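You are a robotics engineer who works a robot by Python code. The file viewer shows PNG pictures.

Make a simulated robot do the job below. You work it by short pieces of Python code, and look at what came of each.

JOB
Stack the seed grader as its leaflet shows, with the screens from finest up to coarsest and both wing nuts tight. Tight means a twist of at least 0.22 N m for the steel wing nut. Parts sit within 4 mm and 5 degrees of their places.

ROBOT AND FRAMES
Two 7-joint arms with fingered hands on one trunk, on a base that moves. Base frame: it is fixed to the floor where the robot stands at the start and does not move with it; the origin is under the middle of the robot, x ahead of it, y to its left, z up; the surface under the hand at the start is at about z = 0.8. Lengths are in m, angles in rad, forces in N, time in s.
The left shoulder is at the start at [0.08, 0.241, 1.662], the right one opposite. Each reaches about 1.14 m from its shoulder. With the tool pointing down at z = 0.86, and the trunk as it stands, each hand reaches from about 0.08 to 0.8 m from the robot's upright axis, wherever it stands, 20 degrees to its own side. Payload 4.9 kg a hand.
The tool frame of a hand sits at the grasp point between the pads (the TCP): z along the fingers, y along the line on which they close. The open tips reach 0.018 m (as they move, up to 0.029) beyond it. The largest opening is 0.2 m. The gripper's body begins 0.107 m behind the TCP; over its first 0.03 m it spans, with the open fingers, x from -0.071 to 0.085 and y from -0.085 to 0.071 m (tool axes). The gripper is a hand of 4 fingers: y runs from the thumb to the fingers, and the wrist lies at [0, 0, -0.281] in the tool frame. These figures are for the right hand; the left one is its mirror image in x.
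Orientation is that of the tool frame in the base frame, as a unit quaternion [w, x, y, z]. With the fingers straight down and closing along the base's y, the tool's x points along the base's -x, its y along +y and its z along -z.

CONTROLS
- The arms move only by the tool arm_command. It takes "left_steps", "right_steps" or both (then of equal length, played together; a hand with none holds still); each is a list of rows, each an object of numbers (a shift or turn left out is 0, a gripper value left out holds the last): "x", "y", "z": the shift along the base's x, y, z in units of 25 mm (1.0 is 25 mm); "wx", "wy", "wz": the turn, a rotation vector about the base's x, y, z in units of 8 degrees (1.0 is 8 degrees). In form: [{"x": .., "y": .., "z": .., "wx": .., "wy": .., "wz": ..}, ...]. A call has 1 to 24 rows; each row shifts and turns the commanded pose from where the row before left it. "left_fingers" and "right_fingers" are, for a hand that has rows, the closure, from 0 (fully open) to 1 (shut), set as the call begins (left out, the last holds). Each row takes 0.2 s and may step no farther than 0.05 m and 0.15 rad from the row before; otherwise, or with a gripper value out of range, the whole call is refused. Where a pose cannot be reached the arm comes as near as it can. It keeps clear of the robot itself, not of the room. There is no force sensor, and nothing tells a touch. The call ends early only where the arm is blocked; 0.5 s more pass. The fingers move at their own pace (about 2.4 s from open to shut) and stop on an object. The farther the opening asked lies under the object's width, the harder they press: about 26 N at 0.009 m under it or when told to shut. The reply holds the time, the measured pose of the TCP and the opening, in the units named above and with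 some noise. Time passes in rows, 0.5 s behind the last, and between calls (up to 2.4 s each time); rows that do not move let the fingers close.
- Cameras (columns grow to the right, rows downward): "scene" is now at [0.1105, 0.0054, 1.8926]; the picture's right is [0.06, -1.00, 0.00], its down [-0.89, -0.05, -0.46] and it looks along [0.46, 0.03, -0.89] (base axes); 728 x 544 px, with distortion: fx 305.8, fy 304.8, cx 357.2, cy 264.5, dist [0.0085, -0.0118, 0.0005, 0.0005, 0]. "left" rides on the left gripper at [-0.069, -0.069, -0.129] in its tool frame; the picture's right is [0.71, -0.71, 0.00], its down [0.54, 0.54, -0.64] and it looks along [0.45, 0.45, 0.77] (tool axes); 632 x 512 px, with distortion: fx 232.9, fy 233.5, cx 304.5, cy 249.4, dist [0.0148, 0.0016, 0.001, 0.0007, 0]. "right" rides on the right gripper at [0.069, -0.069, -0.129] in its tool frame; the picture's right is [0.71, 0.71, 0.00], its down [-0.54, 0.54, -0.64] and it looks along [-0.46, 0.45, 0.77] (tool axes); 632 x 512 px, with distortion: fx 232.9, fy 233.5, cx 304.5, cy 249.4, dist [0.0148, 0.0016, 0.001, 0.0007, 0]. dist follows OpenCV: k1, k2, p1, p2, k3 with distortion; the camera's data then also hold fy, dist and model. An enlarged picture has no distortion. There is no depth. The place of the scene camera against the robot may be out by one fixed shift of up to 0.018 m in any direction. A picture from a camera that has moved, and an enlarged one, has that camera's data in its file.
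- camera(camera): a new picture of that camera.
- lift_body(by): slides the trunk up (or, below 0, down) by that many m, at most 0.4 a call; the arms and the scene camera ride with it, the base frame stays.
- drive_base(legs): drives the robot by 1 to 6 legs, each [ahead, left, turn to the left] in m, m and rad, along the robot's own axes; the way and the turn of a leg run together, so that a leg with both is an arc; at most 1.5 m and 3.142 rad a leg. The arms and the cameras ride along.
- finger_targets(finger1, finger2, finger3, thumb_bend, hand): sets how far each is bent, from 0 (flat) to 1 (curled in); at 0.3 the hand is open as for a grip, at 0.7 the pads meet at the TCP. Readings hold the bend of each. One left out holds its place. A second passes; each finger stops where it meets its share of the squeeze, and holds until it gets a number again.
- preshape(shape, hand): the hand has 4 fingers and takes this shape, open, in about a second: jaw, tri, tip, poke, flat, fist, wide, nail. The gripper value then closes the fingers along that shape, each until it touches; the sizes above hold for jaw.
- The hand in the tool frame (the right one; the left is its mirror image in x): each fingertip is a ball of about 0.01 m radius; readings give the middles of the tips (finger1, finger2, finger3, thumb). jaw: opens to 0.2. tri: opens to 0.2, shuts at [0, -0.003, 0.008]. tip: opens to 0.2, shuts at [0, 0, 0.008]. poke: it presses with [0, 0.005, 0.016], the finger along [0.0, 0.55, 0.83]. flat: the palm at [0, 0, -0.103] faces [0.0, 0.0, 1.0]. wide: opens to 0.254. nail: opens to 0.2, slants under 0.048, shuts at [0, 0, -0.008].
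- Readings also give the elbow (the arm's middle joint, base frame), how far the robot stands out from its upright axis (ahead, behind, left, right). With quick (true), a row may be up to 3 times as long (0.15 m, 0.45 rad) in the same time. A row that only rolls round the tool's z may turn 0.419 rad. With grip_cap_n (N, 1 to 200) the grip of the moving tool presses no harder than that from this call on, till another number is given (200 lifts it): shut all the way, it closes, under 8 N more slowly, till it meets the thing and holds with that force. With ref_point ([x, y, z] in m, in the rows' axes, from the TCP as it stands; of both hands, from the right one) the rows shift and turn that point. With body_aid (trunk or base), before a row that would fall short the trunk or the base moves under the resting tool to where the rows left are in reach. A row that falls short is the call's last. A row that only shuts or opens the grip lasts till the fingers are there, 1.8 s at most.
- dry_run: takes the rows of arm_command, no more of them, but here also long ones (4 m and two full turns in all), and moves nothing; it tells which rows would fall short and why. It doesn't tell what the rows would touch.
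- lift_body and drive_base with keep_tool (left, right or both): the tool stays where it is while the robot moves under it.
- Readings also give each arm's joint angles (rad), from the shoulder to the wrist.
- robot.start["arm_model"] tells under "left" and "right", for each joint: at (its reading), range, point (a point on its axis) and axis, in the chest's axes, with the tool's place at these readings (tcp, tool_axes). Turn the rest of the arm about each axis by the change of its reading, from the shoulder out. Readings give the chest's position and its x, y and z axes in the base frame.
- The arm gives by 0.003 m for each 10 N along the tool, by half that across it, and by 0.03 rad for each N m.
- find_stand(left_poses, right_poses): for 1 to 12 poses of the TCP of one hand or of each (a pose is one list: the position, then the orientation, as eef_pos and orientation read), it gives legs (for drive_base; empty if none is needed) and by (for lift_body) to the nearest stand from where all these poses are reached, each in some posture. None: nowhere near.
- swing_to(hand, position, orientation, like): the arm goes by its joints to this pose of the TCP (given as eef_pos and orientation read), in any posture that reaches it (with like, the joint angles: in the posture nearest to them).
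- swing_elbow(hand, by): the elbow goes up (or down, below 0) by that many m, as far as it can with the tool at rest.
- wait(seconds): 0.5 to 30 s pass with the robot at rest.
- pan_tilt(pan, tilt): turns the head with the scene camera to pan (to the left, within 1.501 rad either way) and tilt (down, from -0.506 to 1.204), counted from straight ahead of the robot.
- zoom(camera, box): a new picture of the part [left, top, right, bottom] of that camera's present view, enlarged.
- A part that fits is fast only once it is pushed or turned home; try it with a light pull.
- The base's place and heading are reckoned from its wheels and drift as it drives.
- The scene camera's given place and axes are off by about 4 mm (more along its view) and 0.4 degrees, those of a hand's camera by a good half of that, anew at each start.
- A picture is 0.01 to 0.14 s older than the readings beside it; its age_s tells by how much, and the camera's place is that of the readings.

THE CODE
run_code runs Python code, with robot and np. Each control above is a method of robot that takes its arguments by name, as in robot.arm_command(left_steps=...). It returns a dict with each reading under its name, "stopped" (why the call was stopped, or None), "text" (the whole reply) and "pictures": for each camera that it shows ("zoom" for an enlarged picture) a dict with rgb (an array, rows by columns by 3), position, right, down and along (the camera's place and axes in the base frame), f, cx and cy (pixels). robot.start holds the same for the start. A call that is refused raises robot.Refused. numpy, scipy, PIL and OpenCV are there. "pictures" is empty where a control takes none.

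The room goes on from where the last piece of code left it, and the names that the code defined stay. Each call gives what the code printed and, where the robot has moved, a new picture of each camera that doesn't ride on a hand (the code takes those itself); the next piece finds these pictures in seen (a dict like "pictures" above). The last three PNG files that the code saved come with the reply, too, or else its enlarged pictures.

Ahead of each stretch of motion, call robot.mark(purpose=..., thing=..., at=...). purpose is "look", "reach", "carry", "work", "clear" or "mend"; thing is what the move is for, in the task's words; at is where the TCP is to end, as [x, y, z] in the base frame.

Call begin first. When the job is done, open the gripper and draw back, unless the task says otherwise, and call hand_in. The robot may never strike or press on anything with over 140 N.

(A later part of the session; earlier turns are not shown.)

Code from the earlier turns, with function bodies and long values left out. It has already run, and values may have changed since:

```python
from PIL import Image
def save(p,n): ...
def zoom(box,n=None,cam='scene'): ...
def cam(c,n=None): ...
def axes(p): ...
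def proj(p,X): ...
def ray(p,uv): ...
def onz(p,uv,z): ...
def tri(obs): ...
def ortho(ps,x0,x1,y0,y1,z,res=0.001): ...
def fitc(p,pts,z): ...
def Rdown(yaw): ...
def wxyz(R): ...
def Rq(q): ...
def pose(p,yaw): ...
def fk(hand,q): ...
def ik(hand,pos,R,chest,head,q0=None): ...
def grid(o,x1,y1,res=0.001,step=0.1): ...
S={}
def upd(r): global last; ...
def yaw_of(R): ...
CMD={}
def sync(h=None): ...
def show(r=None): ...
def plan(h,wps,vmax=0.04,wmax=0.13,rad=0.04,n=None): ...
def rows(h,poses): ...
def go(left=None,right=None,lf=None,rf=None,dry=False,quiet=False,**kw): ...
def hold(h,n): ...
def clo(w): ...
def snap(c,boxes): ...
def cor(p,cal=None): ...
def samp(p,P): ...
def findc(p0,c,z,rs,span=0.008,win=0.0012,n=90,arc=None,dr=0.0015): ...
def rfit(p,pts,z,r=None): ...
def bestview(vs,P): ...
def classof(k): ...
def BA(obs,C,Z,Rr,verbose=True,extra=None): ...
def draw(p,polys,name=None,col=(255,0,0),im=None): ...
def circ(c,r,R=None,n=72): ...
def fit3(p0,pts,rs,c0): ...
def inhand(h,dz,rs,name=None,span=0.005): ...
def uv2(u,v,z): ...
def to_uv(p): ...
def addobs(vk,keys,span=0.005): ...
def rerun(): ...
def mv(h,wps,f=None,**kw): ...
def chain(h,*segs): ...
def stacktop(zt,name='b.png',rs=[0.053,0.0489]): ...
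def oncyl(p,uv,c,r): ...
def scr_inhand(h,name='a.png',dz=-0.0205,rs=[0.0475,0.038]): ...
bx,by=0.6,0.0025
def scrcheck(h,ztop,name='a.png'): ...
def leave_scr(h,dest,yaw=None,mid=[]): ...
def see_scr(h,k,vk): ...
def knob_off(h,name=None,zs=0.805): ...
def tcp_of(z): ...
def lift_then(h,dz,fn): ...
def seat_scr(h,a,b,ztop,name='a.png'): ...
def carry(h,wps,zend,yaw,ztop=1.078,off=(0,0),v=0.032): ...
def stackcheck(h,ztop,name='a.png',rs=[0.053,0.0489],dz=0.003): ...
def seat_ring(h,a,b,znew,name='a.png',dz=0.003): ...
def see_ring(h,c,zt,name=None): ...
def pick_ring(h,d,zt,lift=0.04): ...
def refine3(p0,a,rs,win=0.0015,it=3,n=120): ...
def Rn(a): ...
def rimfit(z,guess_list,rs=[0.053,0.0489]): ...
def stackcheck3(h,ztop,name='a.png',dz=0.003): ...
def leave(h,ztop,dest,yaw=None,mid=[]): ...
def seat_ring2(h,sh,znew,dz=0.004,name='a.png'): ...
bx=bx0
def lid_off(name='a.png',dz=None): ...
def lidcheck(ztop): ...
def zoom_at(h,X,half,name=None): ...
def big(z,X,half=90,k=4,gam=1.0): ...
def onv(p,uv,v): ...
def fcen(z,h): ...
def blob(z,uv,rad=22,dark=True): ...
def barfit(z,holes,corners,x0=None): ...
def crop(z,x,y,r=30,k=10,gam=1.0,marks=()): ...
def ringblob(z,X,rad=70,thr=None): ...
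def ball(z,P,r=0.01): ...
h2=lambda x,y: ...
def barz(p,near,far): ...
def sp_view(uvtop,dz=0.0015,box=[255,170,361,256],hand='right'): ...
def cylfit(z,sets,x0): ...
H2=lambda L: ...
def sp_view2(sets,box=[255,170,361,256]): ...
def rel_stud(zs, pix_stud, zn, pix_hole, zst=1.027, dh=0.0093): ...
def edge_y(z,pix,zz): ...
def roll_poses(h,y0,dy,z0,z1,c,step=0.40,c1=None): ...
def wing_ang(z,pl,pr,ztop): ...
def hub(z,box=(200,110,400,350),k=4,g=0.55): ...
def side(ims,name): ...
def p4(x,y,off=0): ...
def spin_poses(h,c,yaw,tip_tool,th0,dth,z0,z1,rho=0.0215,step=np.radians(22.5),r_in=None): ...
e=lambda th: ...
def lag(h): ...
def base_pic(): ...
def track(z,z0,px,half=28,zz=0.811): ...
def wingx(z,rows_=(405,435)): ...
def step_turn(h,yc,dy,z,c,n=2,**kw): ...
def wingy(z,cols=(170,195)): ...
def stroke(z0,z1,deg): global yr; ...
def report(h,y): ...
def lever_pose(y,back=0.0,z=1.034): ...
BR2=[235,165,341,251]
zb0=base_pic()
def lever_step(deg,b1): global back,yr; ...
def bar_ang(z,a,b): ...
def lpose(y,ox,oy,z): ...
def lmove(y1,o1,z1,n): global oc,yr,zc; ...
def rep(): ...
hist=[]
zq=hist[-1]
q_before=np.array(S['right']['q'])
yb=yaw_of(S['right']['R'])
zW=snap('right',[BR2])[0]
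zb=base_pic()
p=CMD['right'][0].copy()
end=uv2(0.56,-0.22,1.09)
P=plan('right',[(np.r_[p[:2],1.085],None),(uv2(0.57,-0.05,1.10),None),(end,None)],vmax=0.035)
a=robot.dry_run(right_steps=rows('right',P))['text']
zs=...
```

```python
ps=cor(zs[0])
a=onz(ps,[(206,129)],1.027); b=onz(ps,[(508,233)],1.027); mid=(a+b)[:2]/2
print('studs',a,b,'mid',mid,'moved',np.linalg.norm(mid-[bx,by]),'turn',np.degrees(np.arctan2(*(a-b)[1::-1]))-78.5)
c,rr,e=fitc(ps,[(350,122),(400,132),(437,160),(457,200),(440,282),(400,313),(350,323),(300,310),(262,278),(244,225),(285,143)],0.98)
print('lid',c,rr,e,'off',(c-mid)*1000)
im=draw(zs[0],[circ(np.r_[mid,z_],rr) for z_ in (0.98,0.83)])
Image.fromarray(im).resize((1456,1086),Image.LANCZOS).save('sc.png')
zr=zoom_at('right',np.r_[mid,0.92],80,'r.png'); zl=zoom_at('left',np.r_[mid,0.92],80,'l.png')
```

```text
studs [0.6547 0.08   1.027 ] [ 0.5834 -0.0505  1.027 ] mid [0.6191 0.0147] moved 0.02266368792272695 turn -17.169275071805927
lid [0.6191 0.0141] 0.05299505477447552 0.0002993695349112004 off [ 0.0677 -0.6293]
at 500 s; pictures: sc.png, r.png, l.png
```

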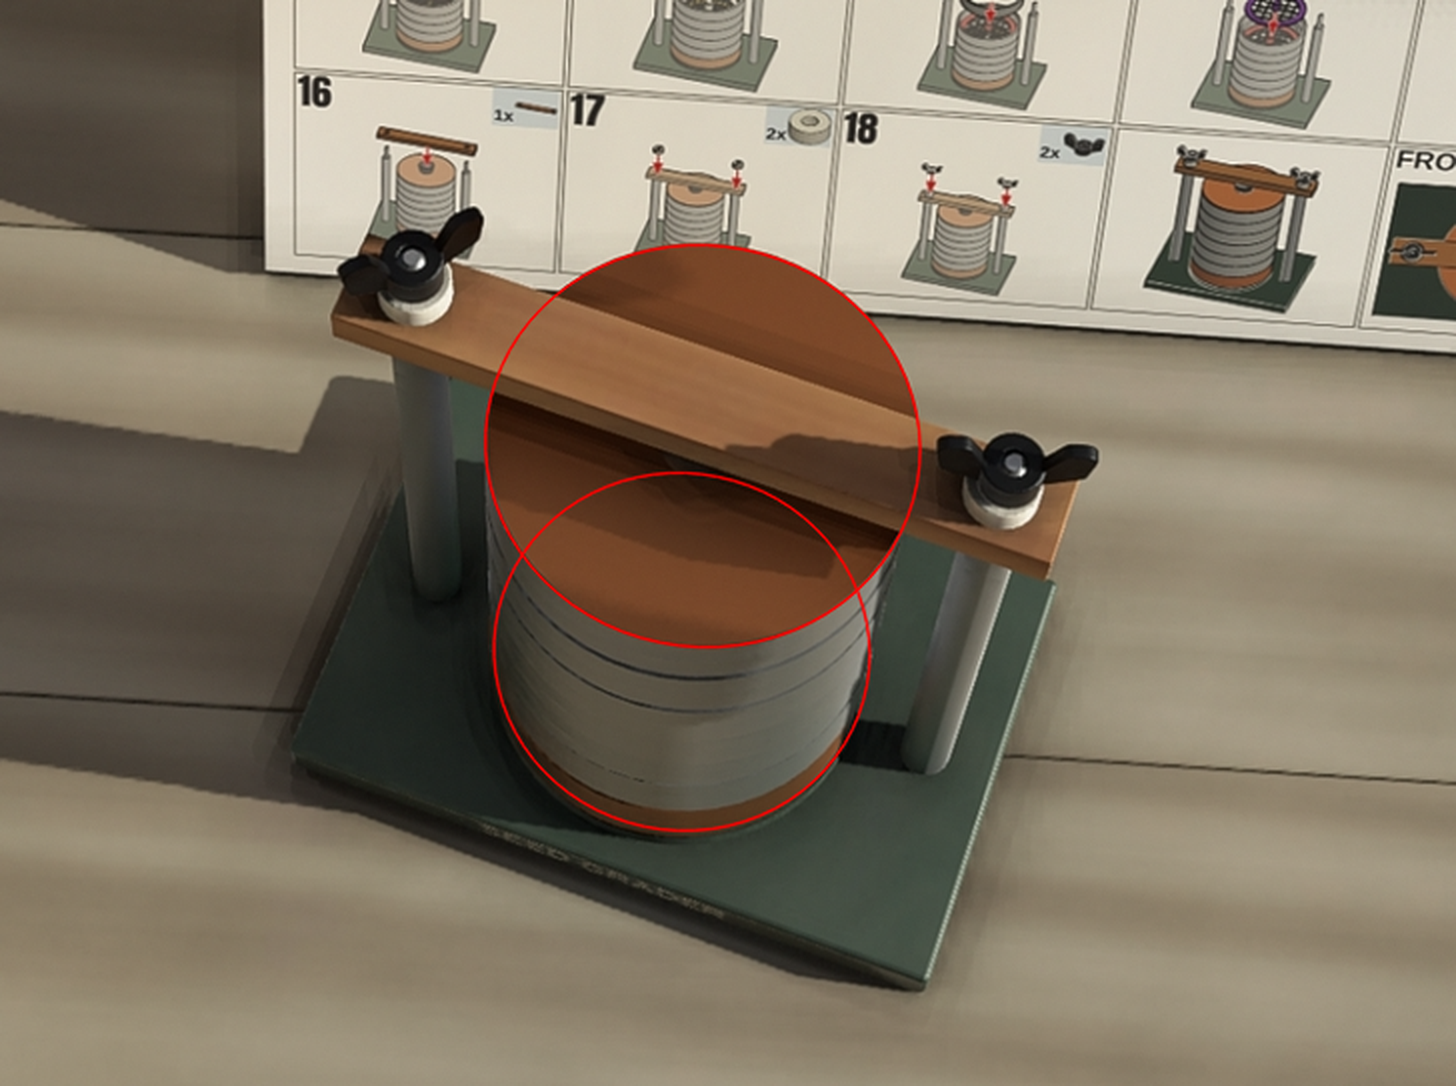

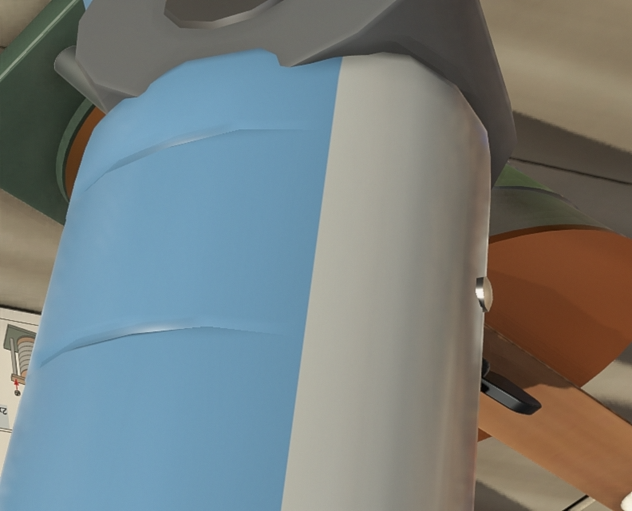

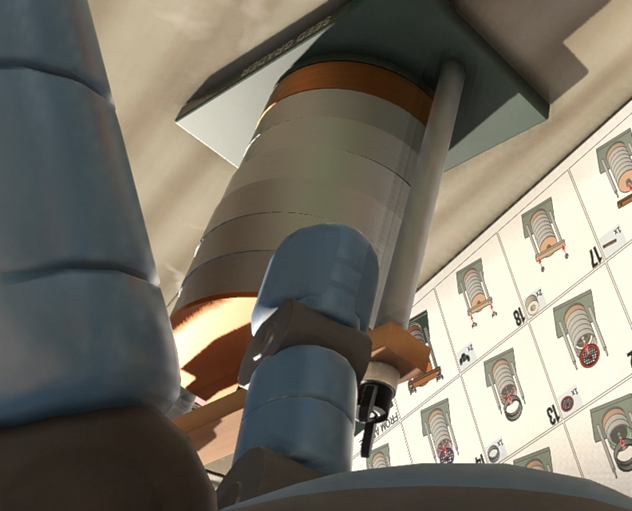

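Request:
hand_in()

```text
Handed in.
```

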